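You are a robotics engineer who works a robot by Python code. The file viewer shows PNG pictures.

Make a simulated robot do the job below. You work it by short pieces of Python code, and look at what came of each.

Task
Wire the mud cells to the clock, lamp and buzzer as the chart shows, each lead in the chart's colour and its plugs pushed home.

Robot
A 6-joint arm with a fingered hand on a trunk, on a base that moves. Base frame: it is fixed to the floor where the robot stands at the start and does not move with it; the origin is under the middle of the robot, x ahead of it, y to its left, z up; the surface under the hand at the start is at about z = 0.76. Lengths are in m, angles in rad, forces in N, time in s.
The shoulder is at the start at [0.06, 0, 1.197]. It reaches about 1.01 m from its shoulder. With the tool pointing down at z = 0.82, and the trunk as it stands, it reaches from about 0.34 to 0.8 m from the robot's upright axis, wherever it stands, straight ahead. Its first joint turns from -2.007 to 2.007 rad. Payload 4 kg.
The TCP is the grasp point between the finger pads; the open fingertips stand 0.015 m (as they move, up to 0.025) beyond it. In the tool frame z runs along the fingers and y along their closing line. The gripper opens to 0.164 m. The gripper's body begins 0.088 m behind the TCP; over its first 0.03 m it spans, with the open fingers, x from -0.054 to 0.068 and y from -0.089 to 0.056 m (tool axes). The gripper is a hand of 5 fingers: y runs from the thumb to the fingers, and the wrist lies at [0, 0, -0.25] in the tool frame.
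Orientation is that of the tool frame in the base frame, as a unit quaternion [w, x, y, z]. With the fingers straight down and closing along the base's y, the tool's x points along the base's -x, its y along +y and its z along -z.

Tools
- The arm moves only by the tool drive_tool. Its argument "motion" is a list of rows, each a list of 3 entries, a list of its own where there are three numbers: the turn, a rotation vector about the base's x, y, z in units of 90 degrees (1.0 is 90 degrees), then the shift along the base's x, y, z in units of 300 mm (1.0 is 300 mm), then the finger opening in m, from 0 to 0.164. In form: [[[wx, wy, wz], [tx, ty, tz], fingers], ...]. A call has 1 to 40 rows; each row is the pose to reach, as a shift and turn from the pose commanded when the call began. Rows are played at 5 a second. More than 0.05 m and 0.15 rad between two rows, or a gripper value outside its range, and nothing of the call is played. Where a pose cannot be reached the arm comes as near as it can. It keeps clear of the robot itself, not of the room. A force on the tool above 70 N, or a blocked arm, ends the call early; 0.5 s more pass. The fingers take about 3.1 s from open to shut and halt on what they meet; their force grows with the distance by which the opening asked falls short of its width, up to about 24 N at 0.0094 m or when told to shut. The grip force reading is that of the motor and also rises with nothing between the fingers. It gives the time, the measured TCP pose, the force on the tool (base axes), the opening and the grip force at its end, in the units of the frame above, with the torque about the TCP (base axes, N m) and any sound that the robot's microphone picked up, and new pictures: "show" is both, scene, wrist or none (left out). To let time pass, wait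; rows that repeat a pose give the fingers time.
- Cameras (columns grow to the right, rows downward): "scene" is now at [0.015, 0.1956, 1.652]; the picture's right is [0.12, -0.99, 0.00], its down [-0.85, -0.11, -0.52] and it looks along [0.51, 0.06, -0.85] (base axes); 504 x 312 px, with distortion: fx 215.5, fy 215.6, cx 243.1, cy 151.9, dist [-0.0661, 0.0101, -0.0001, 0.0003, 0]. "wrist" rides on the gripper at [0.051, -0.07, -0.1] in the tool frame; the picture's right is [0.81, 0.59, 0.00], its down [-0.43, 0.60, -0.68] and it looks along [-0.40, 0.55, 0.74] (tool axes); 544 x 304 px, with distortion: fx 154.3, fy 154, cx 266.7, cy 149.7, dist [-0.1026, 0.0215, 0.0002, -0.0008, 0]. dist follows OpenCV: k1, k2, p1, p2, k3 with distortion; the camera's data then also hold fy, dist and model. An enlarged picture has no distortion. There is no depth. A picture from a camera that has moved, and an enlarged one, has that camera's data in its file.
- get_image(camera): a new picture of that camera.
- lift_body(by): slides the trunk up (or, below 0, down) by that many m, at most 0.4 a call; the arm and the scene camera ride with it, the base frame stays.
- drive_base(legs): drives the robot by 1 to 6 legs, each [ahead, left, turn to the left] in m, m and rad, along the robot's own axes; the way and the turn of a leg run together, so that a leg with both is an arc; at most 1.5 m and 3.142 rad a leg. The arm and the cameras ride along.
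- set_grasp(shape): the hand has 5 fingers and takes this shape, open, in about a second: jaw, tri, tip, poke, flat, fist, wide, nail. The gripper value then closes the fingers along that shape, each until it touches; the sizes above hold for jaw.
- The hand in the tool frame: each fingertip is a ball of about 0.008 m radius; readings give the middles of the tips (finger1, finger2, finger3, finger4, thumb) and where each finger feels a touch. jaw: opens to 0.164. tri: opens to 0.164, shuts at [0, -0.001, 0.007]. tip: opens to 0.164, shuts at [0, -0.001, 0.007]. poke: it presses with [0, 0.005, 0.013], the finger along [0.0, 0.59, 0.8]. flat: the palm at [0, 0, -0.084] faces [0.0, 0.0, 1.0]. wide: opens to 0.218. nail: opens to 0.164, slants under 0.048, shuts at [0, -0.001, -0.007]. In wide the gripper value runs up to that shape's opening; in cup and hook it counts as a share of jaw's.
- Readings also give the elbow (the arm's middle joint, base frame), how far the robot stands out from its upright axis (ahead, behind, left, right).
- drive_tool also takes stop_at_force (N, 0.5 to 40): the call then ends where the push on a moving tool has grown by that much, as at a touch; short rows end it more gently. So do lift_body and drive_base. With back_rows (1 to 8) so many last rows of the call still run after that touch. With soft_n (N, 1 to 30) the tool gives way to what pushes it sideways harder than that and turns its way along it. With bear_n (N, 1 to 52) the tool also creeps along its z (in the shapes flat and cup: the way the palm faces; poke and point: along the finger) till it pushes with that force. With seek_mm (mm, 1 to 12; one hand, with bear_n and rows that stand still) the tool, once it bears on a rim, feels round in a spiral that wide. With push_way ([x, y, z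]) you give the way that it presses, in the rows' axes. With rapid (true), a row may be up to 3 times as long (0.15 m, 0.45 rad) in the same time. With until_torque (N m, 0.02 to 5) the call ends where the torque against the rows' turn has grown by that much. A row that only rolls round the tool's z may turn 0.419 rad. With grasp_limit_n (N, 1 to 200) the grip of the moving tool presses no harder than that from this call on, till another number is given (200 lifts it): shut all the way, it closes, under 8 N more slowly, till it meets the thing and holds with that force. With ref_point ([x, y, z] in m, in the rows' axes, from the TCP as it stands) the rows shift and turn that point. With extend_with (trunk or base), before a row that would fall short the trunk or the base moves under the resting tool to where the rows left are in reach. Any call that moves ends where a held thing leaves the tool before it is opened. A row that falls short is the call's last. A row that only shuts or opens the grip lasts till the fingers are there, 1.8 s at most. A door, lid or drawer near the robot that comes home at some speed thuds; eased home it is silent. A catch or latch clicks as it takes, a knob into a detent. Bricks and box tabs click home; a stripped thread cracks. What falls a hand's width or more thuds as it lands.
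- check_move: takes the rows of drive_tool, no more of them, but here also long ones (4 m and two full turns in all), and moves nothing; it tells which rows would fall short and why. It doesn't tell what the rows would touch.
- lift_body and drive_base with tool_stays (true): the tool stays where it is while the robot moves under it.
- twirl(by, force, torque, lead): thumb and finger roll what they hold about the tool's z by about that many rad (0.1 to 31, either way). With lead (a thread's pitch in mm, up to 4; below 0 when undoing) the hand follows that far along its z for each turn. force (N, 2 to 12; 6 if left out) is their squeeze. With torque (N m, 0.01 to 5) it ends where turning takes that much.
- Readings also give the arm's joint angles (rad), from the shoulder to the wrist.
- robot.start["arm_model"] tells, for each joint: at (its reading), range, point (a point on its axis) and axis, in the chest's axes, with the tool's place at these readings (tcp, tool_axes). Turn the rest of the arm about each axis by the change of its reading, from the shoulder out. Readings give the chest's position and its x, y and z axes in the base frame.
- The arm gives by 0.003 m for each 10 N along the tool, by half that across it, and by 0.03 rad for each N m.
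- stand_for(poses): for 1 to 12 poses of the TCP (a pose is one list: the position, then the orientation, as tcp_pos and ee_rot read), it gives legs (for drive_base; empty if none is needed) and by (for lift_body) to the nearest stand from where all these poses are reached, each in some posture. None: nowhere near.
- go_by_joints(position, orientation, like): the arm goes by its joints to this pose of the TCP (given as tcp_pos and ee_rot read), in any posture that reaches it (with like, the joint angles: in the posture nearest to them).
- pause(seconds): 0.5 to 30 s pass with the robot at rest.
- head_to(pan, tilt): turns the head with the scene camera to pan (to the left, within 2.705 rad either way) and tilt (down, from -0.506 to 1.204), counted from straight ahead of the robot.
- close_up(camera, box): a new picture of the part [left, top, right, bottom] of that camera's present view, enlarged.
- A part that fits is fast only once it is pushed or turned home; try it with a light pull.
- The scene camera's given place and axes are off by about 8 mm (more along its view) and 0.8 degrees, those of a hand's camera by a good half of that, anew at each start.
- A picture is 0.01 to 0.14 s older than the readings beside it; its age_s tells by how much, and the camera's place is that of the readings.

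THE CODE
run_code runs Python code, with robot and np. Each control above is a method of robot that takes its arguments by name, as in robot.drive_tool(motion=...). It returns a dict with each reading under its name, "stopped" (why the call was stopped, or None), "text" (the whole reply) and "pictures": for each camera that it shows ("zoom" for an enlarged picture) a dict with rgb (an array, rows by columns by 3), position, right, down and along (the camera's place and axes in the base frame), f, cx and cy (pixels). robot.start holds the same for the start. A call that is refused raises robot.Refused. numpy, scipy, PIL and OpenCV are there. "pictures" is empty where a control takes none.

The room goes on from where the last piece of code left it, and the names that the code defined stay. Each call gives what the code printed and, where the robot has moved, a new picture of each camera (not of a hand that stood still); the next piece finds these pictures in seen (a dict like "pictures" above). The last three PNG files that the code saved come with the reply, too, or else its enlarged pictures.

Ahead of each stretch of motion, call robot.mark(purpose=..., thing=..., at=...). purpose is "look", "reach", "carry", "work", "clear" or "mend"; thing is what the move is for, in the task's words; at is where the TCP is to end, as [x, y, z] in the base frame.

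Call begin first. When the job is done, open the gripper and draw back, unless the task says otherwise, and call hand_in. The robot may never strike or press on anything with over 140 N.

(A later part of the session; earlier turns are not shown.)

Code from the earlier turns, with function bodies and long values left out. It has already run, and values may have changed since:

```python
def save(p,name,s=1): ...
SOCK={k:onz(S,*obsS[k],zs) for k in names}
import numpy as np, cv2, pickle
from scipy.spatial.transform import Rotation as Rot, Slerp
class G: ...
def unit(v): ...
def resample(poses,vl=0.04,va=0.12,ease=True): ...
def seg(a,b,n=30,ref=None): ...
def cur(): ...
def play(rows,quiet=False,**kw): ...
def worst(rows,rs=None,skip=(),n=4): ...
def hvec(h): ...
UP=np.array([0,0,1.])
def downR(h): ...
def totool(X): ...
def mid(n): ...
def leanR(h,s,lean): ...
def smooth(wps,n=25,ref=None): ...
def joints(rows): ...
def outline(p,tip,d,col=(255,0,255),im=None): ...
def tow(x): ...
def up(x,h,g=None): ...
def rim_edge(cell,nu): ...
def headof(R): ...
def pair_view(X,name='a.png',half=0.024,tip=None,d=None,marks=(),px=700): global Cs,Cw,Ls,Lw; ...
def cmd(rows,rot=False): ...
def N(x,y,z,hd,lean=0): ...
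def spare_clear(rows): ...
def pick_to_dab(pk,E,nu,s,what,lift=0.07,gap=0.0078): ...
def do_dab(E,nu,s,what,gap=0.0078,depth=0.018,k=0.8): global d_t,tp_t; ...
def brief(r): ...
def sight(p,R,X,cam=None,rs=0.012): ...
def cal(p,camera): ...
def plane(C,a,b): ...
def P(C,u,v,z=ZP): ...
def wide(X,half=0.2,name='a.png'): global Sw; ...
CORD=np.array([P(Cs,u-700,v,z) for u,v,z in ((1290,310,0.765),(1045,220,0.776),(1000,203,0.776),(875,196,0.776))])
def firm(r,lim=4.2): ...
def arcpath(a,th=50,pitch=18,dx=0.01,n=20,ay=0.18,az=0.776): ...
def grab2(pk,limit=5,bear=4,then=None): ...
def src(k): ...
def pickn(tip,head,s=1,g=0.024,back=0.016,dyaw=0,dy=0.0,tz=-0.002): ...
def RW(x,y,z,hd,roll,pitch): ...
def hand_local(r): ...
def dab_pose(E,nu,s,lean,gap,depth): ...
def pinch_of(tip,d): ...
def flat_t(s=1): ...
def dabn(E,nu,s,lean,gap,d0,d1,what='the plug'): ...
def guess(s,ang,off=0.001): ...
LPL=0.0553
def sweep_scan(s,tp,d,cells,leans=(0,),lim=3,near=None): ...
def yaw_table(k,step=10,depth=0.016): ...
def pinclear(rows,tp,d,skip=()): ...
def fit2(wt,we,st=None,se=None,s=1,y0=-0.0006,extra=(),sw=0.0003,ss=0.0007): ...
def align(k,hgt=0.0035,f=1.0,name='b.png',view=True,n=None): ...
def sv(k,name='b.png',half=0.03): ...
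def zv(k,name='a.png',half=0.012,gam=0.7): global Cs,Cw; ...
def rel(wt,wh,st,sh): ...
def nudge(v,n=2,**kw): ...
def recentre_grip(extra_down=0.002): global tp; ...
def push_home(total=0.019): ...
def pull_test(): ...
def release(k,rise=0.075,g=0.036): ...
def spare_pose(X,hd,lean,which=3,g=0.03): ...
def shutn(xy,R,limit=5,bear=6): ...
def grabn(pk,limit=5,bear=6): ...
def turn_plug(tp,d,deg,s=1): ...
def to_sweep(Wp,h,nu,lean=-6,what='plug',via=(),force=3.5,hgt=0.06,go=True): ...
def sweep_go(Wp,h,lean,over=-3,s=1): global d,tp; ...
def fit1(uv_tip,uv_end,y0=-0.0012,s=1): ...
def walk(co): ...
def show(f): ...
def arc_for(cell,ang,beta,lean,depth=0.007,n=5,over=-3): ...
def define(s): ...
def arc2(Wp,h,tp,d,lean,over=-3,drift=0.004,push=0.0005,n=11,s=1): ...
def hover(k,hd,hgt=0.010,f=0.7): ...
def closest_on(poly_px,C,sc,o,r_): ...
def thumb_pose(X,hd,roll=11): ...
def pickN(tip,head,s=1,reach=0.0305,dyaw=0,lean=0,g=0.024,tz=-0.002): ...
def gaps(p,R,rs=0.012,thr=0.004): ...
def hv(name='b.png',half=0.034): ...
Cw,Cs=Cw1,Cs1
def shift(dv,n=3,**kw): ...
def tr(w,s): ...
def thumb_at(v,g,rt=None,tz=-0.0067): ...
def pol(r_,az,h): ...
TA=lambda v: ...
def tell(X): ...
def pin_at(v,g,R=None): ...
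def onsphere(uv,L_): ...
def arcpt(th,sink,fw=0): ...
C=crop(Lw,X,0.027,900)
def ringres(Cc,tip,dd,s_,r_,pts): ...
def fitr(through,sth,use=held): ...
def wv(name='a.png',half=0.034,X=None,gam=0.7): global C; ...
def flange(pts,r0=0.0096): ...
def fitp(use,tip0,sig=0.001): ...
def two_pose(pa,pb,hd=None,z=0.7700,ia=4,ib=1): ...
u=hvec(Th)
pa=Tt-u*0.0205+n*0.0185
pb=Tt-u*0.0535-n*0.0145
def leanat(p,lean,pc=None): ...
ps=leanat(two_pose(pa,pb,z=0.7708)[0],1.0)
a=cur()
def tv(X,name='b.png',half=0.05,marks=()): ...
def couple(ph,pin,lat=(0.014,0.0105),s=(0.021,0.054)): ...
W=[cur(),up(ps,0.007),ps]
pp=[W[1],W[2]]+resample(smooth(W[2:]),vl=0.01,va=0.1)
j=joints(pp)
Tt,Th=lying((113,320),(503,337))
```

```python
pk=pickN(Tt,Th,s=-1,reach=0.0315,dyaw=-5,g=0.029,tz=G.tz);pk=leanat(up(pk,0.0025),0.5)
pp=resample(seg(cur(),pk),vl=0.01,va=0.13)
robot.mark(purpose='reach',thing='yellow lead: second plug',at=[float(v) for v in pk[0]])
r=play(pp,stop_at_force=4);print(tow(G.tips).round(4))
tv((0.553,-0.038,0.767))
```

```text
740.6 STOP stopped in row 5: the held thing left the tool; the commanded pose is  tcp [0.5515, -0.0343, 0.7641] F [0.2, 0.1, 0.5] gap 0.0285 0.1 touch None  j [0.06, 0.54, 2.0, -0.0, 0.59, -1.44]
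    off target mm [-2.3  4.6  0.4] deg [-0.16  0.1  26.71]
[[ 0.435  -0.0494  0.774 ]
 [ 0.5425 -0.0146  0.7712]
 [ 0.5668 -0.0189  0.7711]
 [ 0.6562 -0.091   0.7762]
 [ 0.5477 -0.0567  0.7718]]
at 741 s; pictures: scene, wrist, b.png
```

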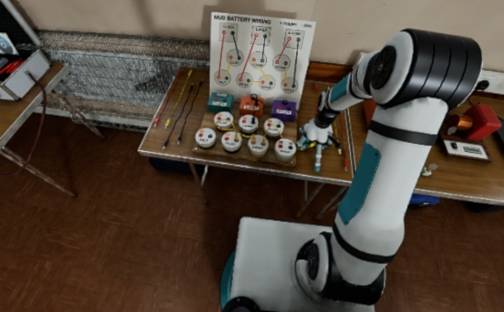

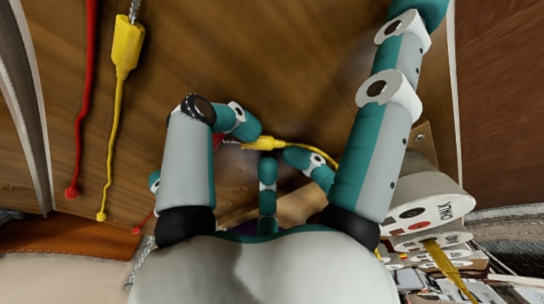

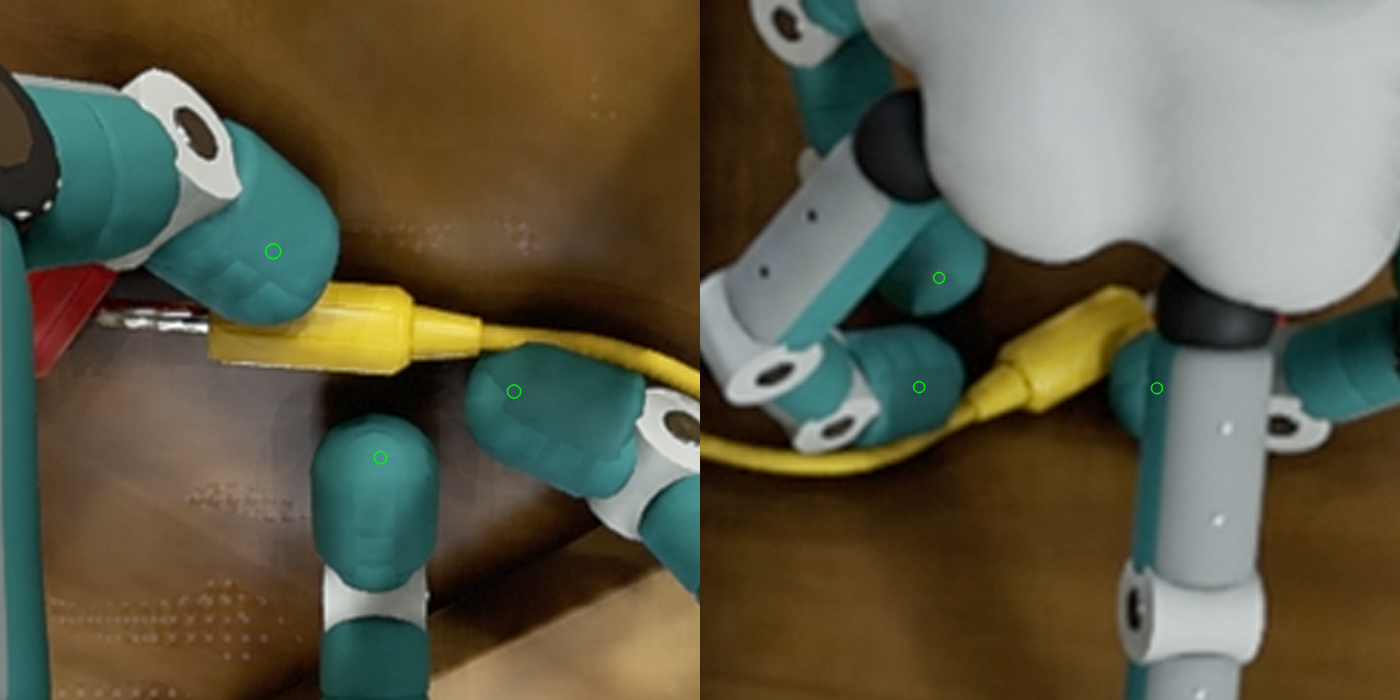

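```python
Tt,Th=lying((94,317),(482,338))
print('R2 edge',P(Cw,92,310),P(Cw,50,365),P(Cw,110,270))
G.spare='out'
for dy in (0,4,8):
    pk=pickN(Tt,Th,s=-1,reach=0.0325,dyaw=dy,g=0.024,tz=G.tz);print(dy,headof(pk[1]),pk[0].round(4),gaps(pk[0],pk[1],rs=0.02,thr=0.012),(pk[0]+pk[1].apply([0,-0.0195,0])).round(4))
```

```text
{'wt': [0.5737, -0.0677, 0.7664], 'we': [0.5388, -0.0257, 0.7664]}
tip [ 0.5739 -0.0679  0.7664] head -50.3 length 0.0546
R2 edge [ 0.5725 -0.0686  0.7667] [ 0.5857 -0.0675  0.7667] [ 0.565  -0.0706  0.7667]
0 129.72402561248464 [ 0.5541 -0.0422  0.7612] table/spare0 2.2,table/fin1 5.1,table/tip1 0.0,table/fin2 5.1,table/tip2 0.0,table/spare3 2.2,table/fin4 5.1,table/tip4 0.0,board/spare0 4.0 [ 0.5391 -0.0546  0.7612]
4 133.72402561248464 [ 0.554  -0.0421  0.7612] table/spare0 2.2,table/fin1 5.1,table/tip1 0.0,table/fin2 5.1,table/tip2 0.0,table/spare3 2.2,table/fin4 5.1,table/tip4 0.0,board/spare0 11.1 [ 0.5399 -0.0556  0.7612]
8 137.72402561248464 [ 0.5539 -0.042   0.7612] table/spare0 2.2,table/fin1 5.1,table/tip1 0.0,table/fin2 5.1,table/tip2 0.0,table/spare3 2.2,table/fin4 5.1,table/tip4 0.0 [ 0.5408 -0.0565  0.7612]
at 741 s; pictures: none, as the robot has not moved
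```

```python
pk=pickN(Tt,Th,s=-1,reach=0.0325,dyaw=1.5,g=0.023,tz=G.tz);pk=up(pk,0.002)
pp=resample(seg(cur(),pk),vl=0.01,va=0.13)
r=play(pp,stop_at_force=4);print(tow(G.tips).round(4))
tv((0.555,-0.041,0.767))
```

```text
742.5  tcp [0.5528, -0.0425, 0.7633] F [0.9, 0.6, 0.1] gap 0.0245 0.0 touch None  j [0.08, 0.55, 1.99, -0.0, 0.6, -0.79]
    off target mm [-1.2 -0.4  0.1] deg [-0.15 -0.06  0.  ]
[[ 0.4519  0.0177  0.7737]
 [ 0.5557 -0.0235  0.7712]
 [ 0.5733 -0.0414  0.7714]
 [ 0.6    -0.15    0.774 ]
 [ 0.5394 -0.0536  0.7725]]
at 743 s; pictures: scene, wrist, b.png
```

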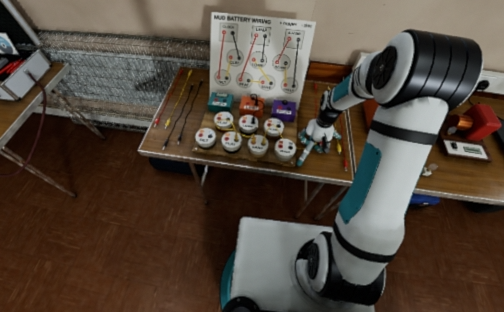

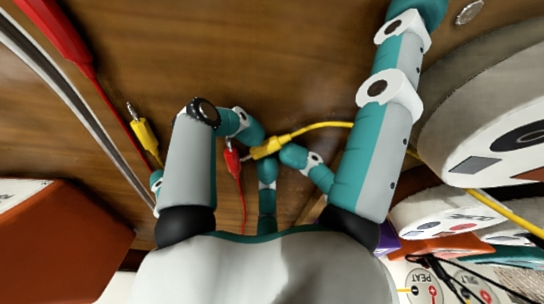

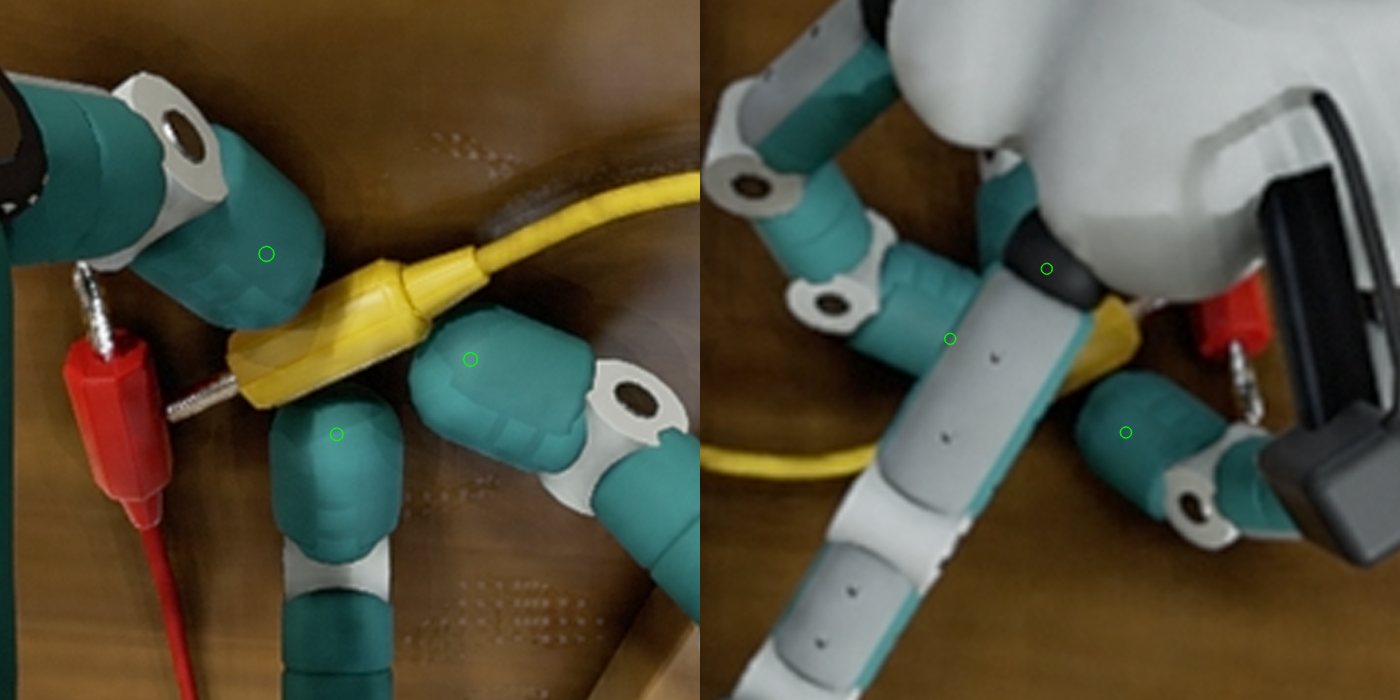

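```python
Tt,Th=lying((166,413),(482,262))
print(totool(Tt).round(4),totool(Tt-hvec(Th)*0.032).round(4))
pk=pickN(Tt,Th,s=-1,reach=0.0322,dyaw=131.5-(Th+180),g=0.023,tz=G.tz);pk=leanat(pk,0.4)
print(headof(pk[1]),pk[0]-G.p)
good=grab4(pk,limit=5,bear=4.5)
print(G.tips)
d=np.array([-1.0,0,0]);tp=np.array([-0.032,-0.0012,-0.0053]);wv(X=tow(np.array([0,0,-0.006])),half=0.04)
```

```text
{'wt': [0.5711, -0.0677, 0.7664], 'we': [0.5382, -0.0251, 0.7664]}
tip [ 0.5716 -0.0683  0.7664] head -52.4 length 0.0538
[-0.0318 -0.0029 -0.003 ] [ 0.0002 -0.0009 -0.0031]
131.5 [ 0.      0.0005 -0.0021]
   pressed [0.7684 0.7682 0.7683] [-0.15, -0.36, 2.81] [None, [0.0114, 0.0149, -0.0001], [-0.0118, 0.0163, 0.0004], None, [0.0003, -0.0191, -0.0001]]
   shut 746.1 gap 0.0121 4.6 z [0.7686 0.7688 0.7677 0.7703 0.7677] [None, [0.0086, 0.0086, -0.0039], [-0.0066, 0.0074, -0.0045], None, [0.0, -0.011, -0.0044]] [-0.08, 0.11, 5.04]
   eased 747.5 gap 0.0103 force 5.3 [[0.0071, 0.0064, -0.0071], [-0.0055, 0.0044, -0.0068], [0.0005, -0.0068, -0.0065]] GOOD
[[ 0.1018 -0.0323 -0.0021]
 [ 0.0078  0.0113 -0.0066]
 [-0.0069  0.0109 -0.0076]
 [-0.1031 -0.0332 -0.0022]
 [-0.0007 -0.0132 -0.0075]]
at 747 s; pictures: scene, wrist, a.png
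```

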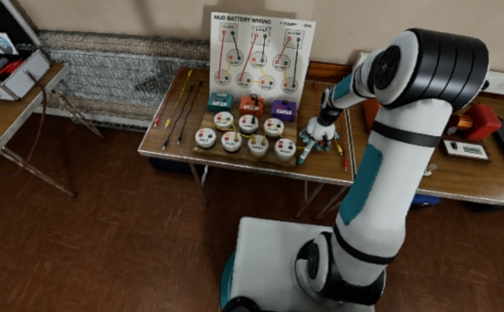

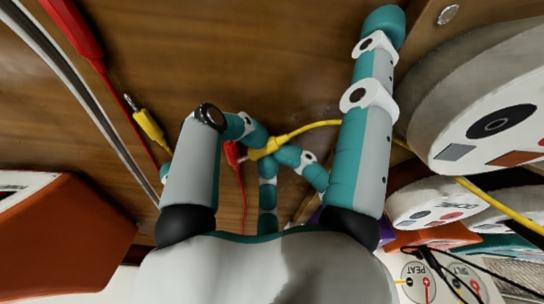

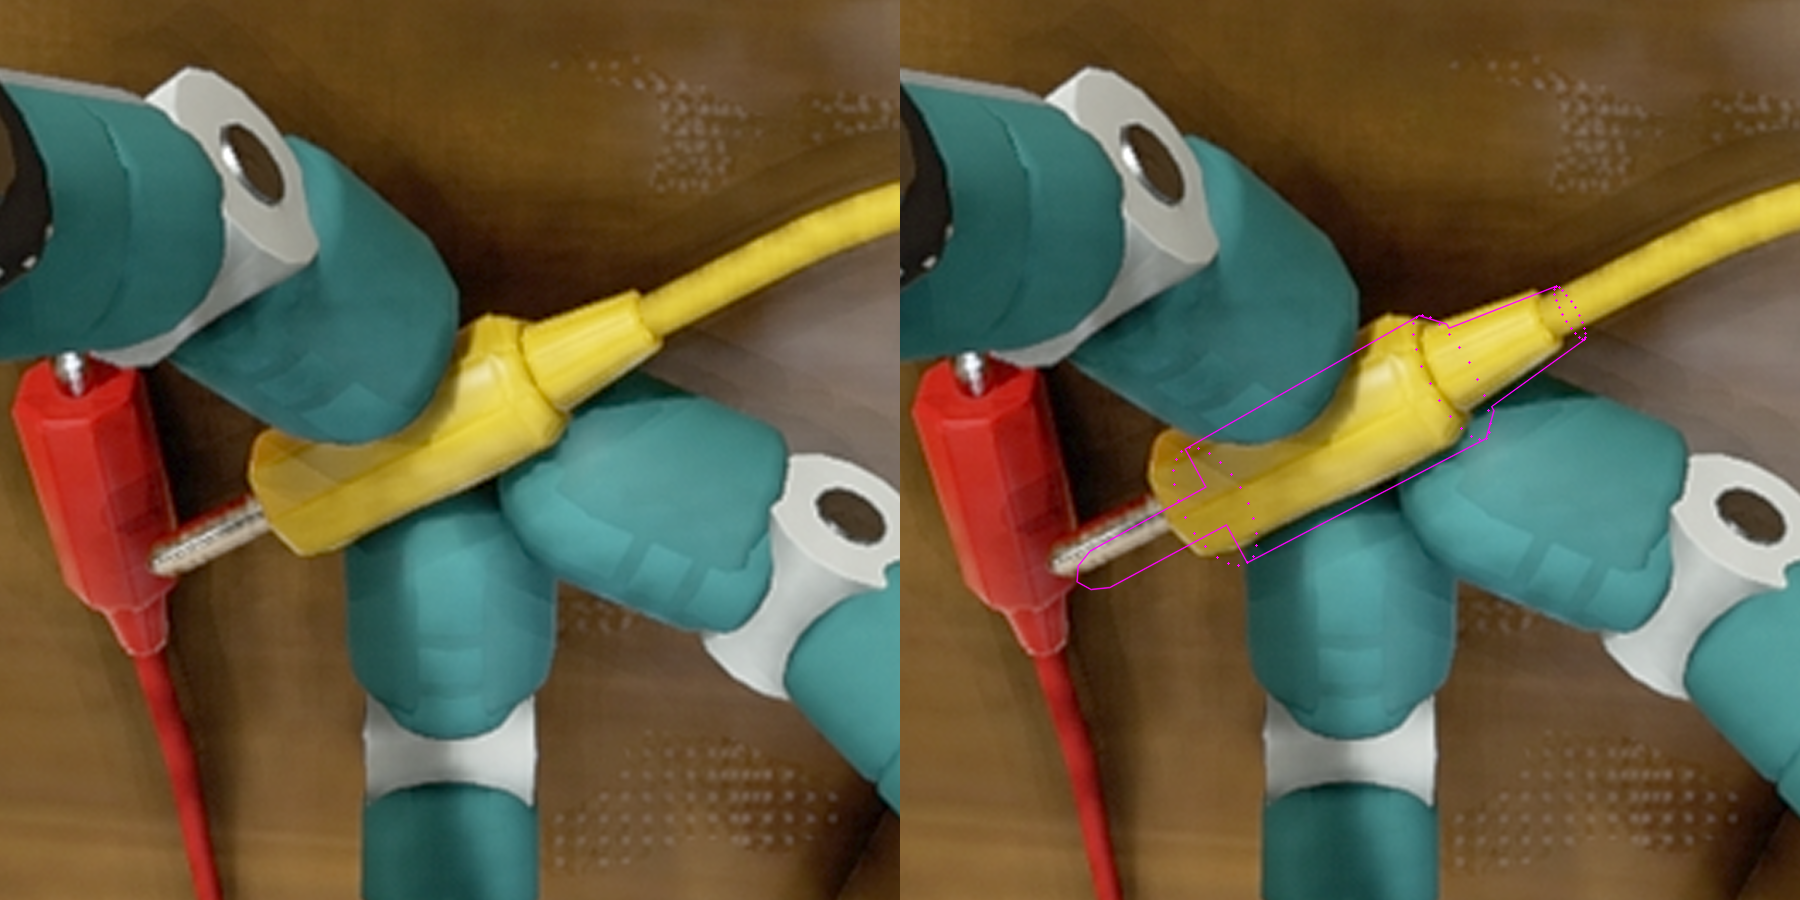

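```python
define('''
def fitw(tip_px,end_px,y0=-0.0012):
    """plug in the pinch from one wrist crop: pin's tip (or None) and boot's end"""
    global Cw
    keep=Cw;Cw=C
    try: return fit1(tip_px,end_px,y0,s=G.s)
    finally: Cw=keep
''')
define('''
def dab3(cell,nu,lean,ang=45,A=0.0205,r_=0.0048,dH=10,n=9,E=None,a0=0):
    """poses: the boot rests on the lid's edge and the pinch swings down round it (either side of the hand)"""
    s=G.s
    if E is None: E=rim_edge(cell,nu)
    E=E-hvec(nu)*0.0008-UP*0.0023;H=nu+dH*s;R=leanR(H,s,lean);pc=np.array([0,-0.001,G.tz])
    out=[]
    for th in np.radians(np.linspace(a0+lean-7,ang+lean,n)):
        c=E+hvec(H)*(A*np.cos(th)+r_*np.sin(th))-UP*(A*np.sin(th)-r_*np.cos(th))
        out.append((c-R.apply(pc),R,0.0))
    return out
''')
G.s=-1;k='LOAM+'
tp,d=fitw((150,568),(648,314))
G.spare='in'
for nu in (-110,-100,-90,-80):
    for ln in (8,12,15):
        DP=dab3('CHALK',nu,ln,ang=46,A=0.020,dH=10);print(nu,ln,gaps(*DP[-1][:2]),joints(DP)['err'])
```

```text
tip [-0.0349 -0.0024 -0.0029] len 0.0561 down 0.5 side -1.7 pinch [ 0.0001 -0.0014 -0.0032] to tip 0.035 offs 4.1
-110 8 CHALK/spare0 -6.2,CHALK/fin1 0.3,CHALK/tip1 0.3 0.0
-110 12 CHALK/spare0 -3.2,CHALK/fin1 0.1,CHALK/tip1 -0.2 0.0
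-110 15 table/spare3 0.4,CHALK/spare0 -1.8,CHALK/fin1 -0.2,CHALK/tip1 -0.7,CHALK/tip4 4.0 0.0
-100 8 CHALK/spare0 -6.2,CHALK/fin1 0.3,CHALK/tip1 0.3 0.0
-100 12 CHALK/spare0 -3.2,CHALK/fin1 0.1,CHALK/tip1 -0.2 0.0
-100 15 table/spare3 0.3,CHALK/spare0 -1.8,CHALK/fin1 -0.2,CHALK/tip1 -0.7,CHALK/tip4 4.0 0.0
-90 8 CHALK/spare0 -6.2,CHALK/fin1 0.3,CHALK/tip1 0.3 0.0
-90 12 CHALK/spare0 -3.2,CHALK/fin1 0.1,CHALK/tip1 -0.2 0.0
-90 15 table/spare3 0.3,CHALK/spare0 -1.8,CHALK/fin1 -0.2,CHALK/tip1 -0.7,CHALK/tip4 4.0 0.0
-80 8 CHALK/spare0 -6.2,CHALK/fin1 0.3,CHALK/tip1 0.3 0.0
-80 12 CHALK/spare0 -3.2,CHALK/fin1 0.1,CHALK/tip1 -0.2 0.0
-80 15 table/spare3 0.3,CHALK/spare0 -1.8,CHALK/fin1 -0.2,CHALK/tip1 -0.7,CHALK/tip4 4.0 0.0
at 747 s; pictures: none, as the robot has not moved
```

```python
nu=-92
DP=dab3('CHALK',nu,16,ang=46,A=0.0195,dH=8)
pre=up(DP[0],0.004);a=cur()
via=[up(a,0.03),(a[0]+np.array([-0.015,0.012,0.075]),leanR(-58,-1,3),0.0),(pre[0]+np.array([0.012,-0.008,0.045]),leanR(-88,-1,12),0.0),up(pre,0.018)]
pp=resample(smooth([a]+via+[pre]),vl=0.024,va=0.11)
j=joints(pp+DP);w=worst(pp[1:],rs=0.012);print(len(pp),j,w,pinclear(pp[1:],tp,d),gaps(*DP[-1][:2]))
if j['err']<0.002 and w[0][0]>1:
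    robot.mark(purpose='carry',thing='yellow lead: second plug to a rim to tilt it',at=[float(v) for v in pre[0]])
    r=play(pp,grasp_limit_n=4.5)
    E=rim_edge('CHALK',nu)
    pair_view(E,'b.png',half=0.04,tip=tow(tp),d=G.R.apply(d),marks=[mid('CHALK')+G.ow+hvec(nu+x)*0.0385-UP*0.0015 for x in (-40,-20,0,20,40)])
    wide((0.54,0.1,0.80),0.18,'a.png')
```

```text
13 {'err': 0.0, 'step': [0.01, 0.05, 0.04, 0.08, 0.06, 0.07], 'j6': (np.float64(0.58), np.float64(0.81)), 'j7': (np.float64(-0.8), np.float64(-0.29)), 'end': [0.08, 0.35, 2.24, 0.52, 0.58, -0.35]} [(6.5, 'CHALK', 'tip1', 11), (19.5, 'table', 'spare3', 11), (23.3, 'board', 'spare0', 0), (25.2, 'SAND', 'spare0', 11)] (25.2, 'CHALK', 11) table/spare3 -1.1,CHALK/spare0 -0.3,CHALK/fin1 -1.1,CHALK/tip1 -1.5,CHALK/tip4 3.8
750.4  tcp [0.4863, 0.0235, 0.817] F [-0.2, -0.2, 0.1] gap 0.0103 4.3 touch [None, [0.0061, 0.0056, -0.0074], [-0.006, 0.0056, -0.0064], None, [0.0, -0.0066, -0.0069]]  j [0.1, 0.29, 2.25, 0.48, 0.62, -0.33]
    off target mm [-0.  -0.3  0.1] deg [-0.27 -0.17  0.31]
at 750 s; pictures: scene, wrist, b.png, a.png
```

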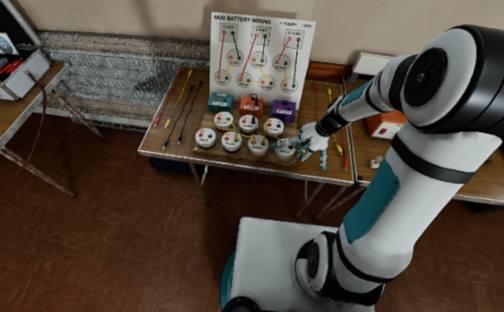

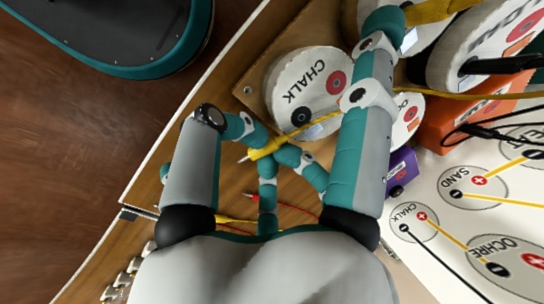

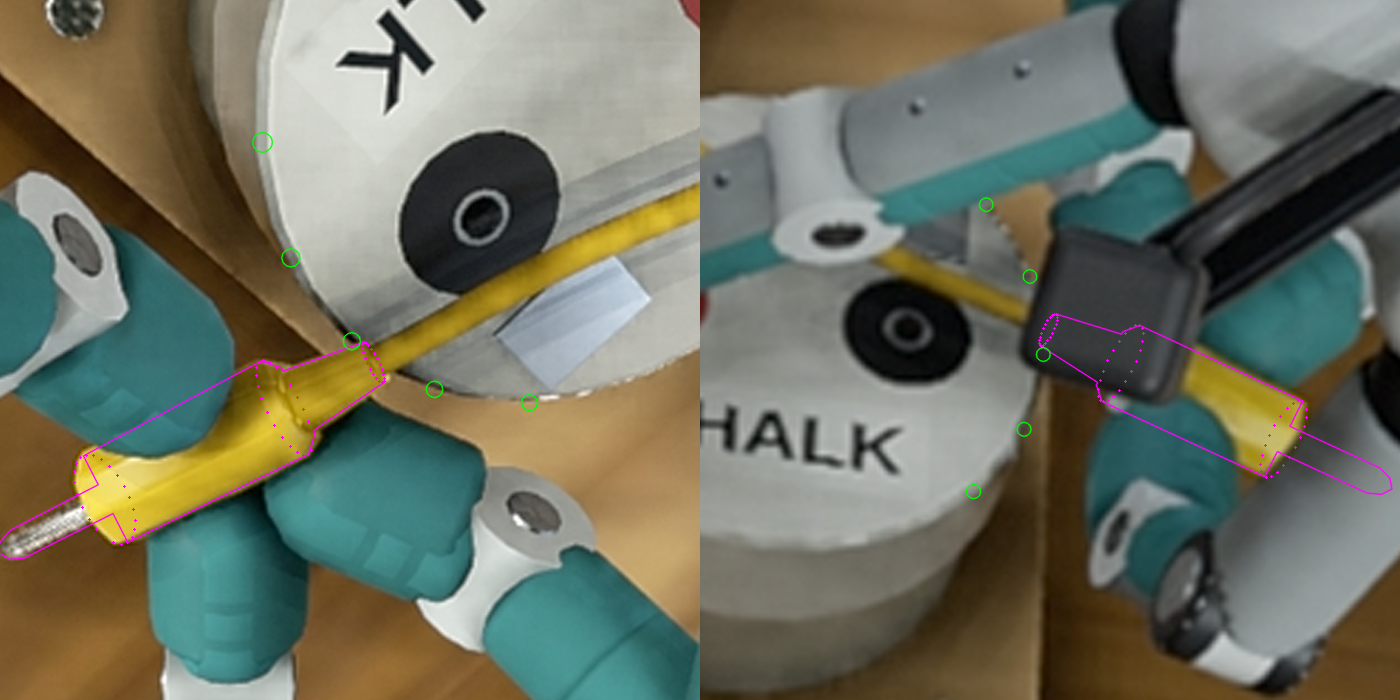

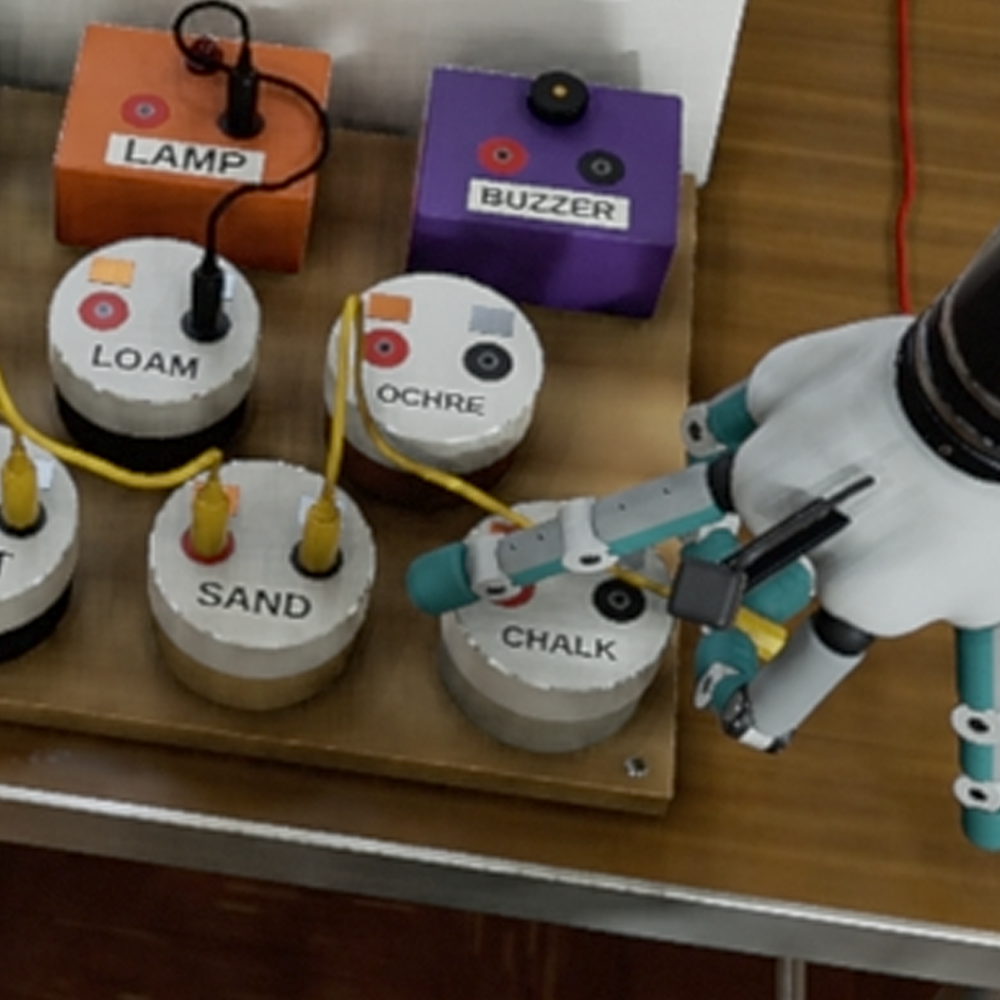

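```python
DP=dab3('CHALK',nu,16,ang=46,A=0.019,dH=12,E=rim_edge('CHALK',nu)+G.ow)
print(gaps(*DP[-1][:2]))
rows=cmd(DP,rot=True)
robot.mark(purpose='work',thing='tilt the yellow plug pin-down on a rim',at=[float(v) for v in rows[-1][0]])
r=play(rows,stop_at_force=6,grasp_limit_n=4.0)
an=np.radians(42);d=np.array([-np.cos(an),0,np.sin(an)]);tp=np.array([0,-0.0015,G.tz+0.002])+d*0.035
hv('b.png',half=0.04);print(G.tips)
```

```text
table/spare3 -0.7,CHALK/spare0 -0.6,CHALK/fin1 0.3,CHALK/tip1 -0.7,CHALK/tip4 2.8
752.7  tcp [0.487, 0.0308, 0.7959] F [0.3, 0.1, 0.0] gap 0.0084 2.6 touch [None, None, [-0.0037, 0.0057, -0.0055], None, [-0.0016, -0.0081, -0.0083]]  j [0.08, 0.34, 2.26, 0.54, 0.55, -0.3]
    off target mm [ 0.1 -0.2 -0.8] deg [-0.29 -0.2  -0.06]
[[ 0.1027 -0.033  -0.0015]
 [ 0.007   0.0102 -0.0085]
 [-0.0076  0.0098 -0.007 ]
 [-0.1001 -0.0331 -0.0017]
 [ 0.     -0.0125 -0.0079]]
at 753 s; pictures: scene, wrist, b.png
```

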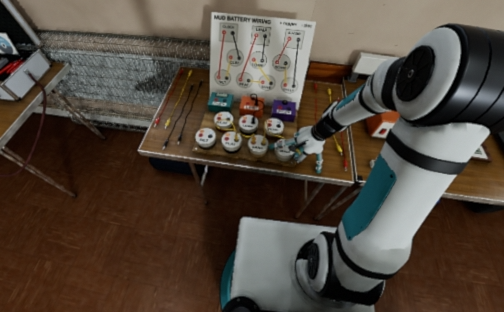

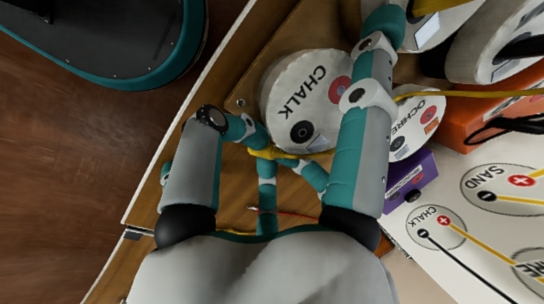

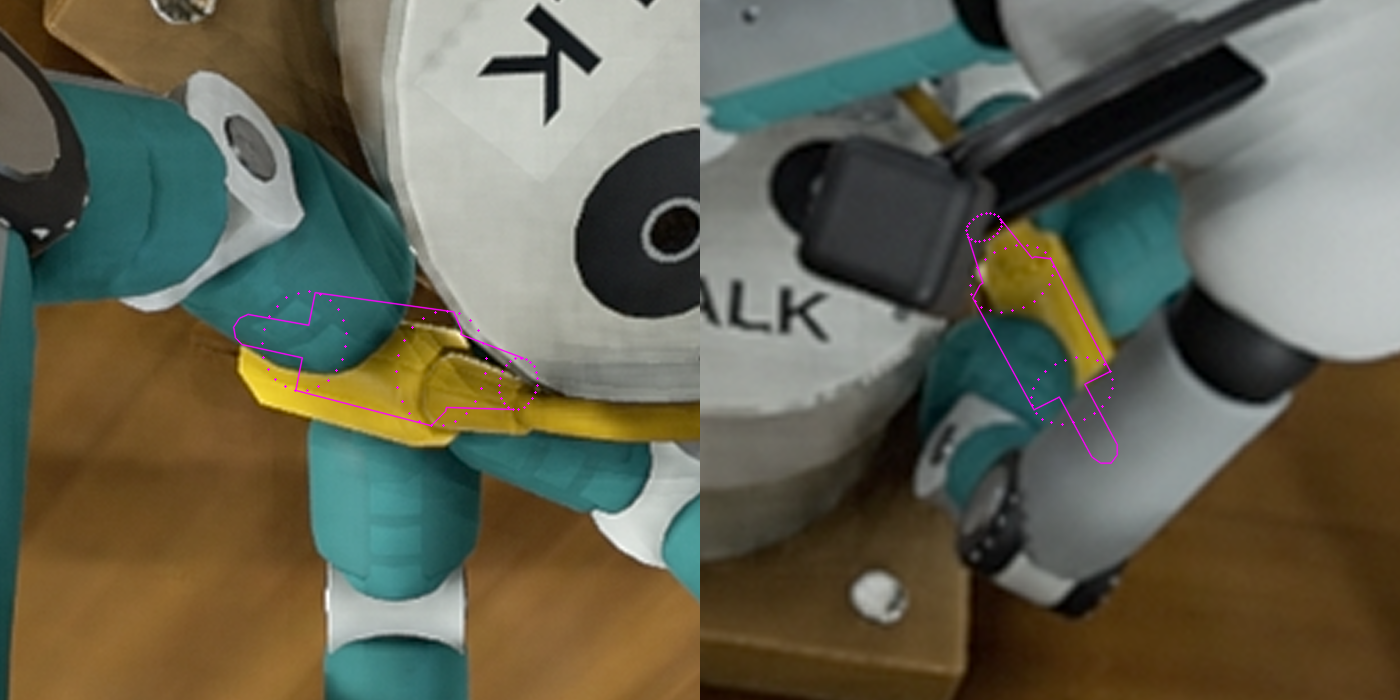

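```python
tp,d=fit3([('w',LPL,(521,408),0.3),('w',0.0455,(447,388),0.4),('w',0.0175,(280,366),0.7),('s',0.0437,(1024,260),0.8),('s',0.0175,(1085,368),1.2)],through=None,s=-1)
wv(half=0.03,X=tow(tp-d*0.03))
```

```text
tip [-0.0228 -0.0078  0.0041] down 40.4 side 1.7 pinch [-0.0035 -0.0085 -0.0123] to tip 0.0253 offs -5.6 res [0.4 1.5 0.7 2.1 1.3]
at 753 s; pictures: a.png
```

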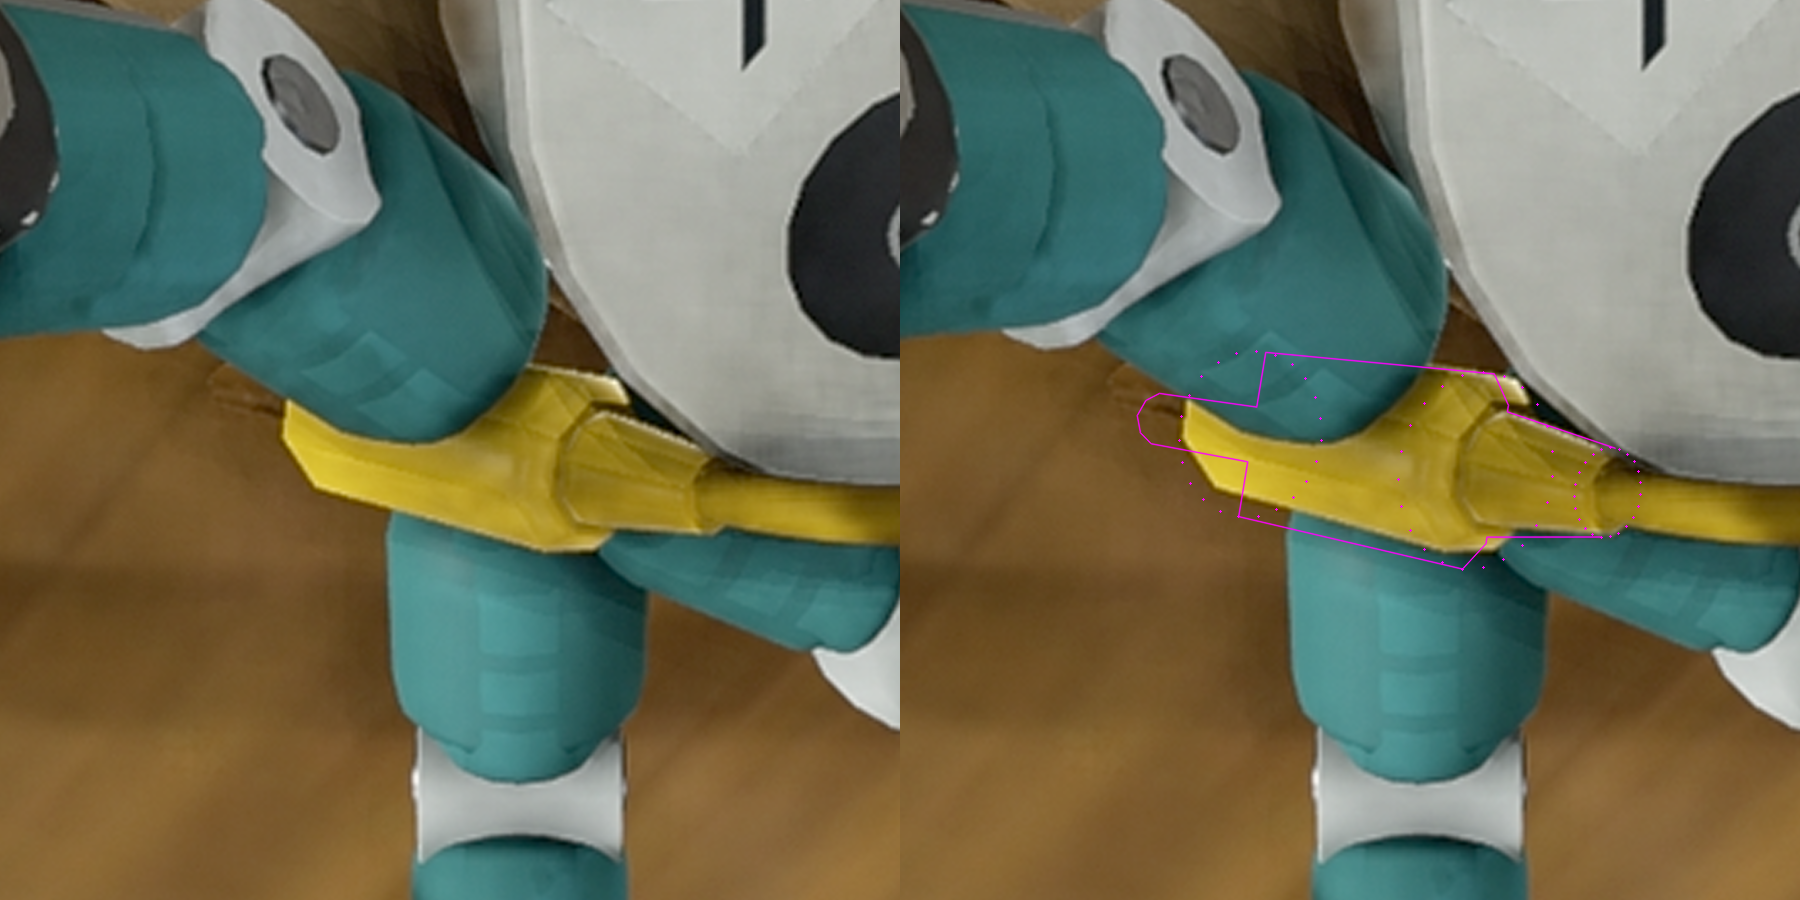

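```python
define('''
def fitR(rings,pts=(),touch=None,sd=0.0006,verbose=True):
    """plug in the pinch from the wrist crop C: ring edge pixels, axis pixels pts=[(s,uv)], scene pixels pts=[(s,uv,'s')], and the tips that touch"""
    d0=d.copy();e1=unit(np.cross(d0,[0,1,0]));e2=np.cross(d0,e1)
    if touch is None: touch=[i for i in (1,2,4) if (G.r.get('touch') or [None]*5)[i] is not None]
    O=[]
    for p_ in pts:
        o,r_=ray(Cs,p_[1][0]-700,p_[1][1]) if len(p_)>2 else ray(C,*p_[1])
        O.append((totool(o),G.R.inv().apply(r_),p_[0],0.0009 if len(p_)>2 else 0.0003))
    def f(x):
        a=x[:3]*1e-3+tp;dd=unit(d0+e1*x[3]*0.03+e2*x[4]*0.03);o=[]
        for nm,q in rings.items(): o+=list(np.array(ringres(C,tow(a),G.R.apply(dd),*RING[nm],q))/(5*C['f']/2000))
        for oo,r_,s_,sg in O: o+=list(np.cross(a-dd*s_-oo,r_)/sg)
        for i in touch: o.append((np.linalg.norm(np.cross(G.tips[i]-a,dd))-0.0130)/sd)
        return o
    x=np.zeros(5)
    for it in range(15):
        r0=np.array(f(x));J_=np.array([(np.array(f(x+0.3*np.eye(5)[i]))-np.array(f(x-0.3*np.eye(5)[i])))/0.6 for i in range(5)]).T
        st=-np.linalg.solve(J_.T@J_+0.02*np.eye(5),J_.T@r0);x=x+st*min(1,3/max(1e-9,np.abs(st).max()))
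        if np.abs(st).max()<0.02: break
    a=x[:3]*1e-3+tp;dd=unit(d0+e1*x[3]*0.03+e2*x[4]*0.03);q=pinch_of(a,dd)
    if verbose: print('tip',a.round(4),'down',np.degrees(np.arctan2(dd[2],G.s*dd[0])).round(1),'side',np.degrees(np.arcsin(dd[1])).round(1),'pinch',q.round(4),'reach',np.linalg.norm(a-q).round(4),'offs',offs(a,dd,G.s),'rms',np.sqrt(np.mean(np.square(f(x)))).round(2),'tips',[np.linalg.norm(np.cross(t-a,dd)).round(4) for t in G.tips[[1,2,4]]])
    return a,dd
''')
print(C['f'])
tp,d=np.array([-0.026,-0.002,0.012]),unit(np.array([-0.74,0,0.67]))
tp,d=fitR({'bot':[(286,403),(283,440),(316,487)],'sh':[(618,378),(545,549),(600,548)],'bb':[(600,412),(565,440),(557,485),(582,526)],'be':[(716,455),(697,478),(692,505),(700,532)]})
save(outline(C,tow(tp),G.R.apply(d)),'a.png')
print(np.hypot(*(tow(tp-d*LPL)-mid('CHALK')-G.ow)[:2]),tow(tp-d*LPL))
```

```text
1835.548713442194
tip [-0.0292 -0.0059  0.0142] down 38.1 side -7.7 pinch [ 0.0001 -0.0009 -0.0087] reach 0.0375 offs -0.6 rms 1.21 tips [np.float64(0.0112), np.float64(0.012), np.float64(0.0115)]
0.04181154769145067 [0.4904 0.0382 0.8186]
at 753 s; pictures: a.png
```

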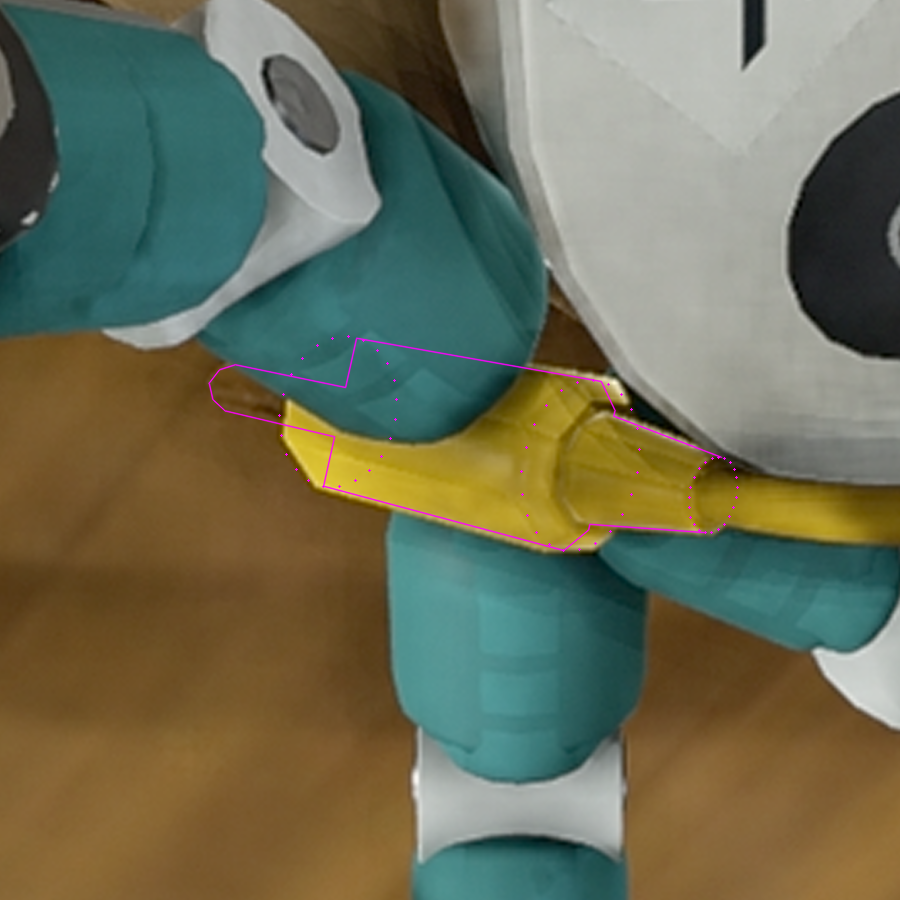

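```python
for ln in (17,21,25):
    hole_scan2('LOAM+',-1,hps=range(-112,-86,4),ang=38,lean=ln,L=0.036)
print(CORD if not isinstance(CORD,np.ndarray) else CORD.shape)
```

```text
LOAM+ s -1 lean 17
   -108: -1(SAND,spare3) end -2(CLAY,spare0) see 21
   -104: 3(SAND,spare3) end -2(CLAY,spare0) see 17
   -100: 8(SAND,spare3) end -2(CLAY,spare0) see 14
   -96: 8(OCHRE,spare3) end -2(CLAY,spare0) see 11
   -92: 4(OCHRE,spare3) end -2(CLAY,spare0) see 7
   -88: -0(OCHRE,spare3) end -2(OCHRE,spare3) see 4
LOAM+ s -1 lean 21
   -104: 2(SAND,spare3) end -2(CLAY,spare0) see 13
   -100: 7(SAND,spare3) end -2(CLAY,spare0) see 10
   -96: 8(OCHRE,spare3) end -2(CLAY,spare0) see 6
   -92: 3(OCHRE,spare3) end -2(CLAY,spare0) see 3
   -88: -1(OCHRE,spare3) end -2(OCHRE,spare3) see 0
LOAM+ s -1 lean 25
   -104: 2(SAND,spare3) end -2(CLAY,spare0) see 8
   -100: 7(SAND,spare3) end -2(CLAY,spare0) see 5
   -96: 8(LOAM,spare3) end -2(CLAY,spare0) see 2
   -92: 4(OCHRE,spare3) end -2(CLAY,spare0) see -1
   -88: -1(OCHRE,spare3) end -2(OCHRE,spare3) see -4
(4, 3)
at 753 s; pictures: none, as the robot has not moved
```

```python
hp=-98;R=leanR(hp,-1,21)
hov=(SOCK[k]+G.ow+UP*0.012-R.apply(tp),R,0.0);a=cur()
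via=[(a[0]+hvec(-95)*0.003+UP*0.006,a[1],0.0),(a[0]+hvec(-95)*0.005+UP*0.04,a[1],0.0),(np.array([0.51,0.05,0.92]),leanR(-101,-1,14),0.0),(np.array([0.56,0.15,0.975]),leanR(hp,-1,14),0.0),(hov[0]+np.array([-0.004,-0.02,0.095]),leanR(hp,-1,18),0.0),up(hov,0.05),up(hov,0.022)]
pp=resample(smooth([a]+via),vl=0.024,va=0.1);pp=[via[0]]+[x for x in pp if x[0][2]>via[0][0][2]+0.002]
G.spare='in';j=joints(pp);w=worst(pp[2:],rs=0.012);print(len(pp),j,w,pinclear(pp[1:],tp,d))
if j['err']<0.002 and w[0][0]>2:
    robot.mark(purpose='carry',thing='yellow lead: second plug to LOAM +',at=[float(v) for v in hov[0]])
    r=play(pp,grasp_limit_n=4.2);print(G.tips)
    sv(k,'b.png',half=0.045);wide((0.56,0.2,0.85),0.18,'a.png')
```

```text
21 {'err': 0.0, 'step': [0.04, 0.05, 0.05, 0.05, 0.05, 0.06], 'j6': (np.float64(0.58), np.float64(0.98)), 'j7': (np.float64(-0.29), np.float64(0.27)), 'end': [-0.35, 0.51, 1.73, 0.47, 0.78, 0.17]} [(9.0, 'CHALK', 'tip1', 0), (18.0, 'LOAM', 'spare3', 18), (21.2, 'plug LOAM-', 'spare3', 18), (23.8, 'plug SAND-', 'spare0', 1)] (17.9, 'CHALK', 0)
757.5  tcp [0.6013, 0.271, 0.877] F [-0.1, -0.1, 0.3] gap 0.0082 3.4 touch [None, [0.0032, 0.0068, -0.009], [-0.0037, 0.0052, -0.0065], None, [-0.0015, -0.0077, -0.0082]]  j [-0.35, 0.5, 1.74, 0.47, 0.77, 0.17]
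    off target mm [ 0.2 -0.5 -1.8] deg [-0.2  -0.24  0.04]
[[ 0.1062 -0.0342 -0.005 ]
 [ 0.007   0.0102 -0.0085]
 [-0.0073  0.0102 -0.008 ]
 [-0.1005 -0.0329 -0.0022]
 [ 0.0007 -0.0122 -0.0068]]
tip - socket [ 0.3 -0.6 32.3] dir [-0.2   -0.489 -0.849]
at 758 s; pictures: scene, wrist, b.png, a.png
```

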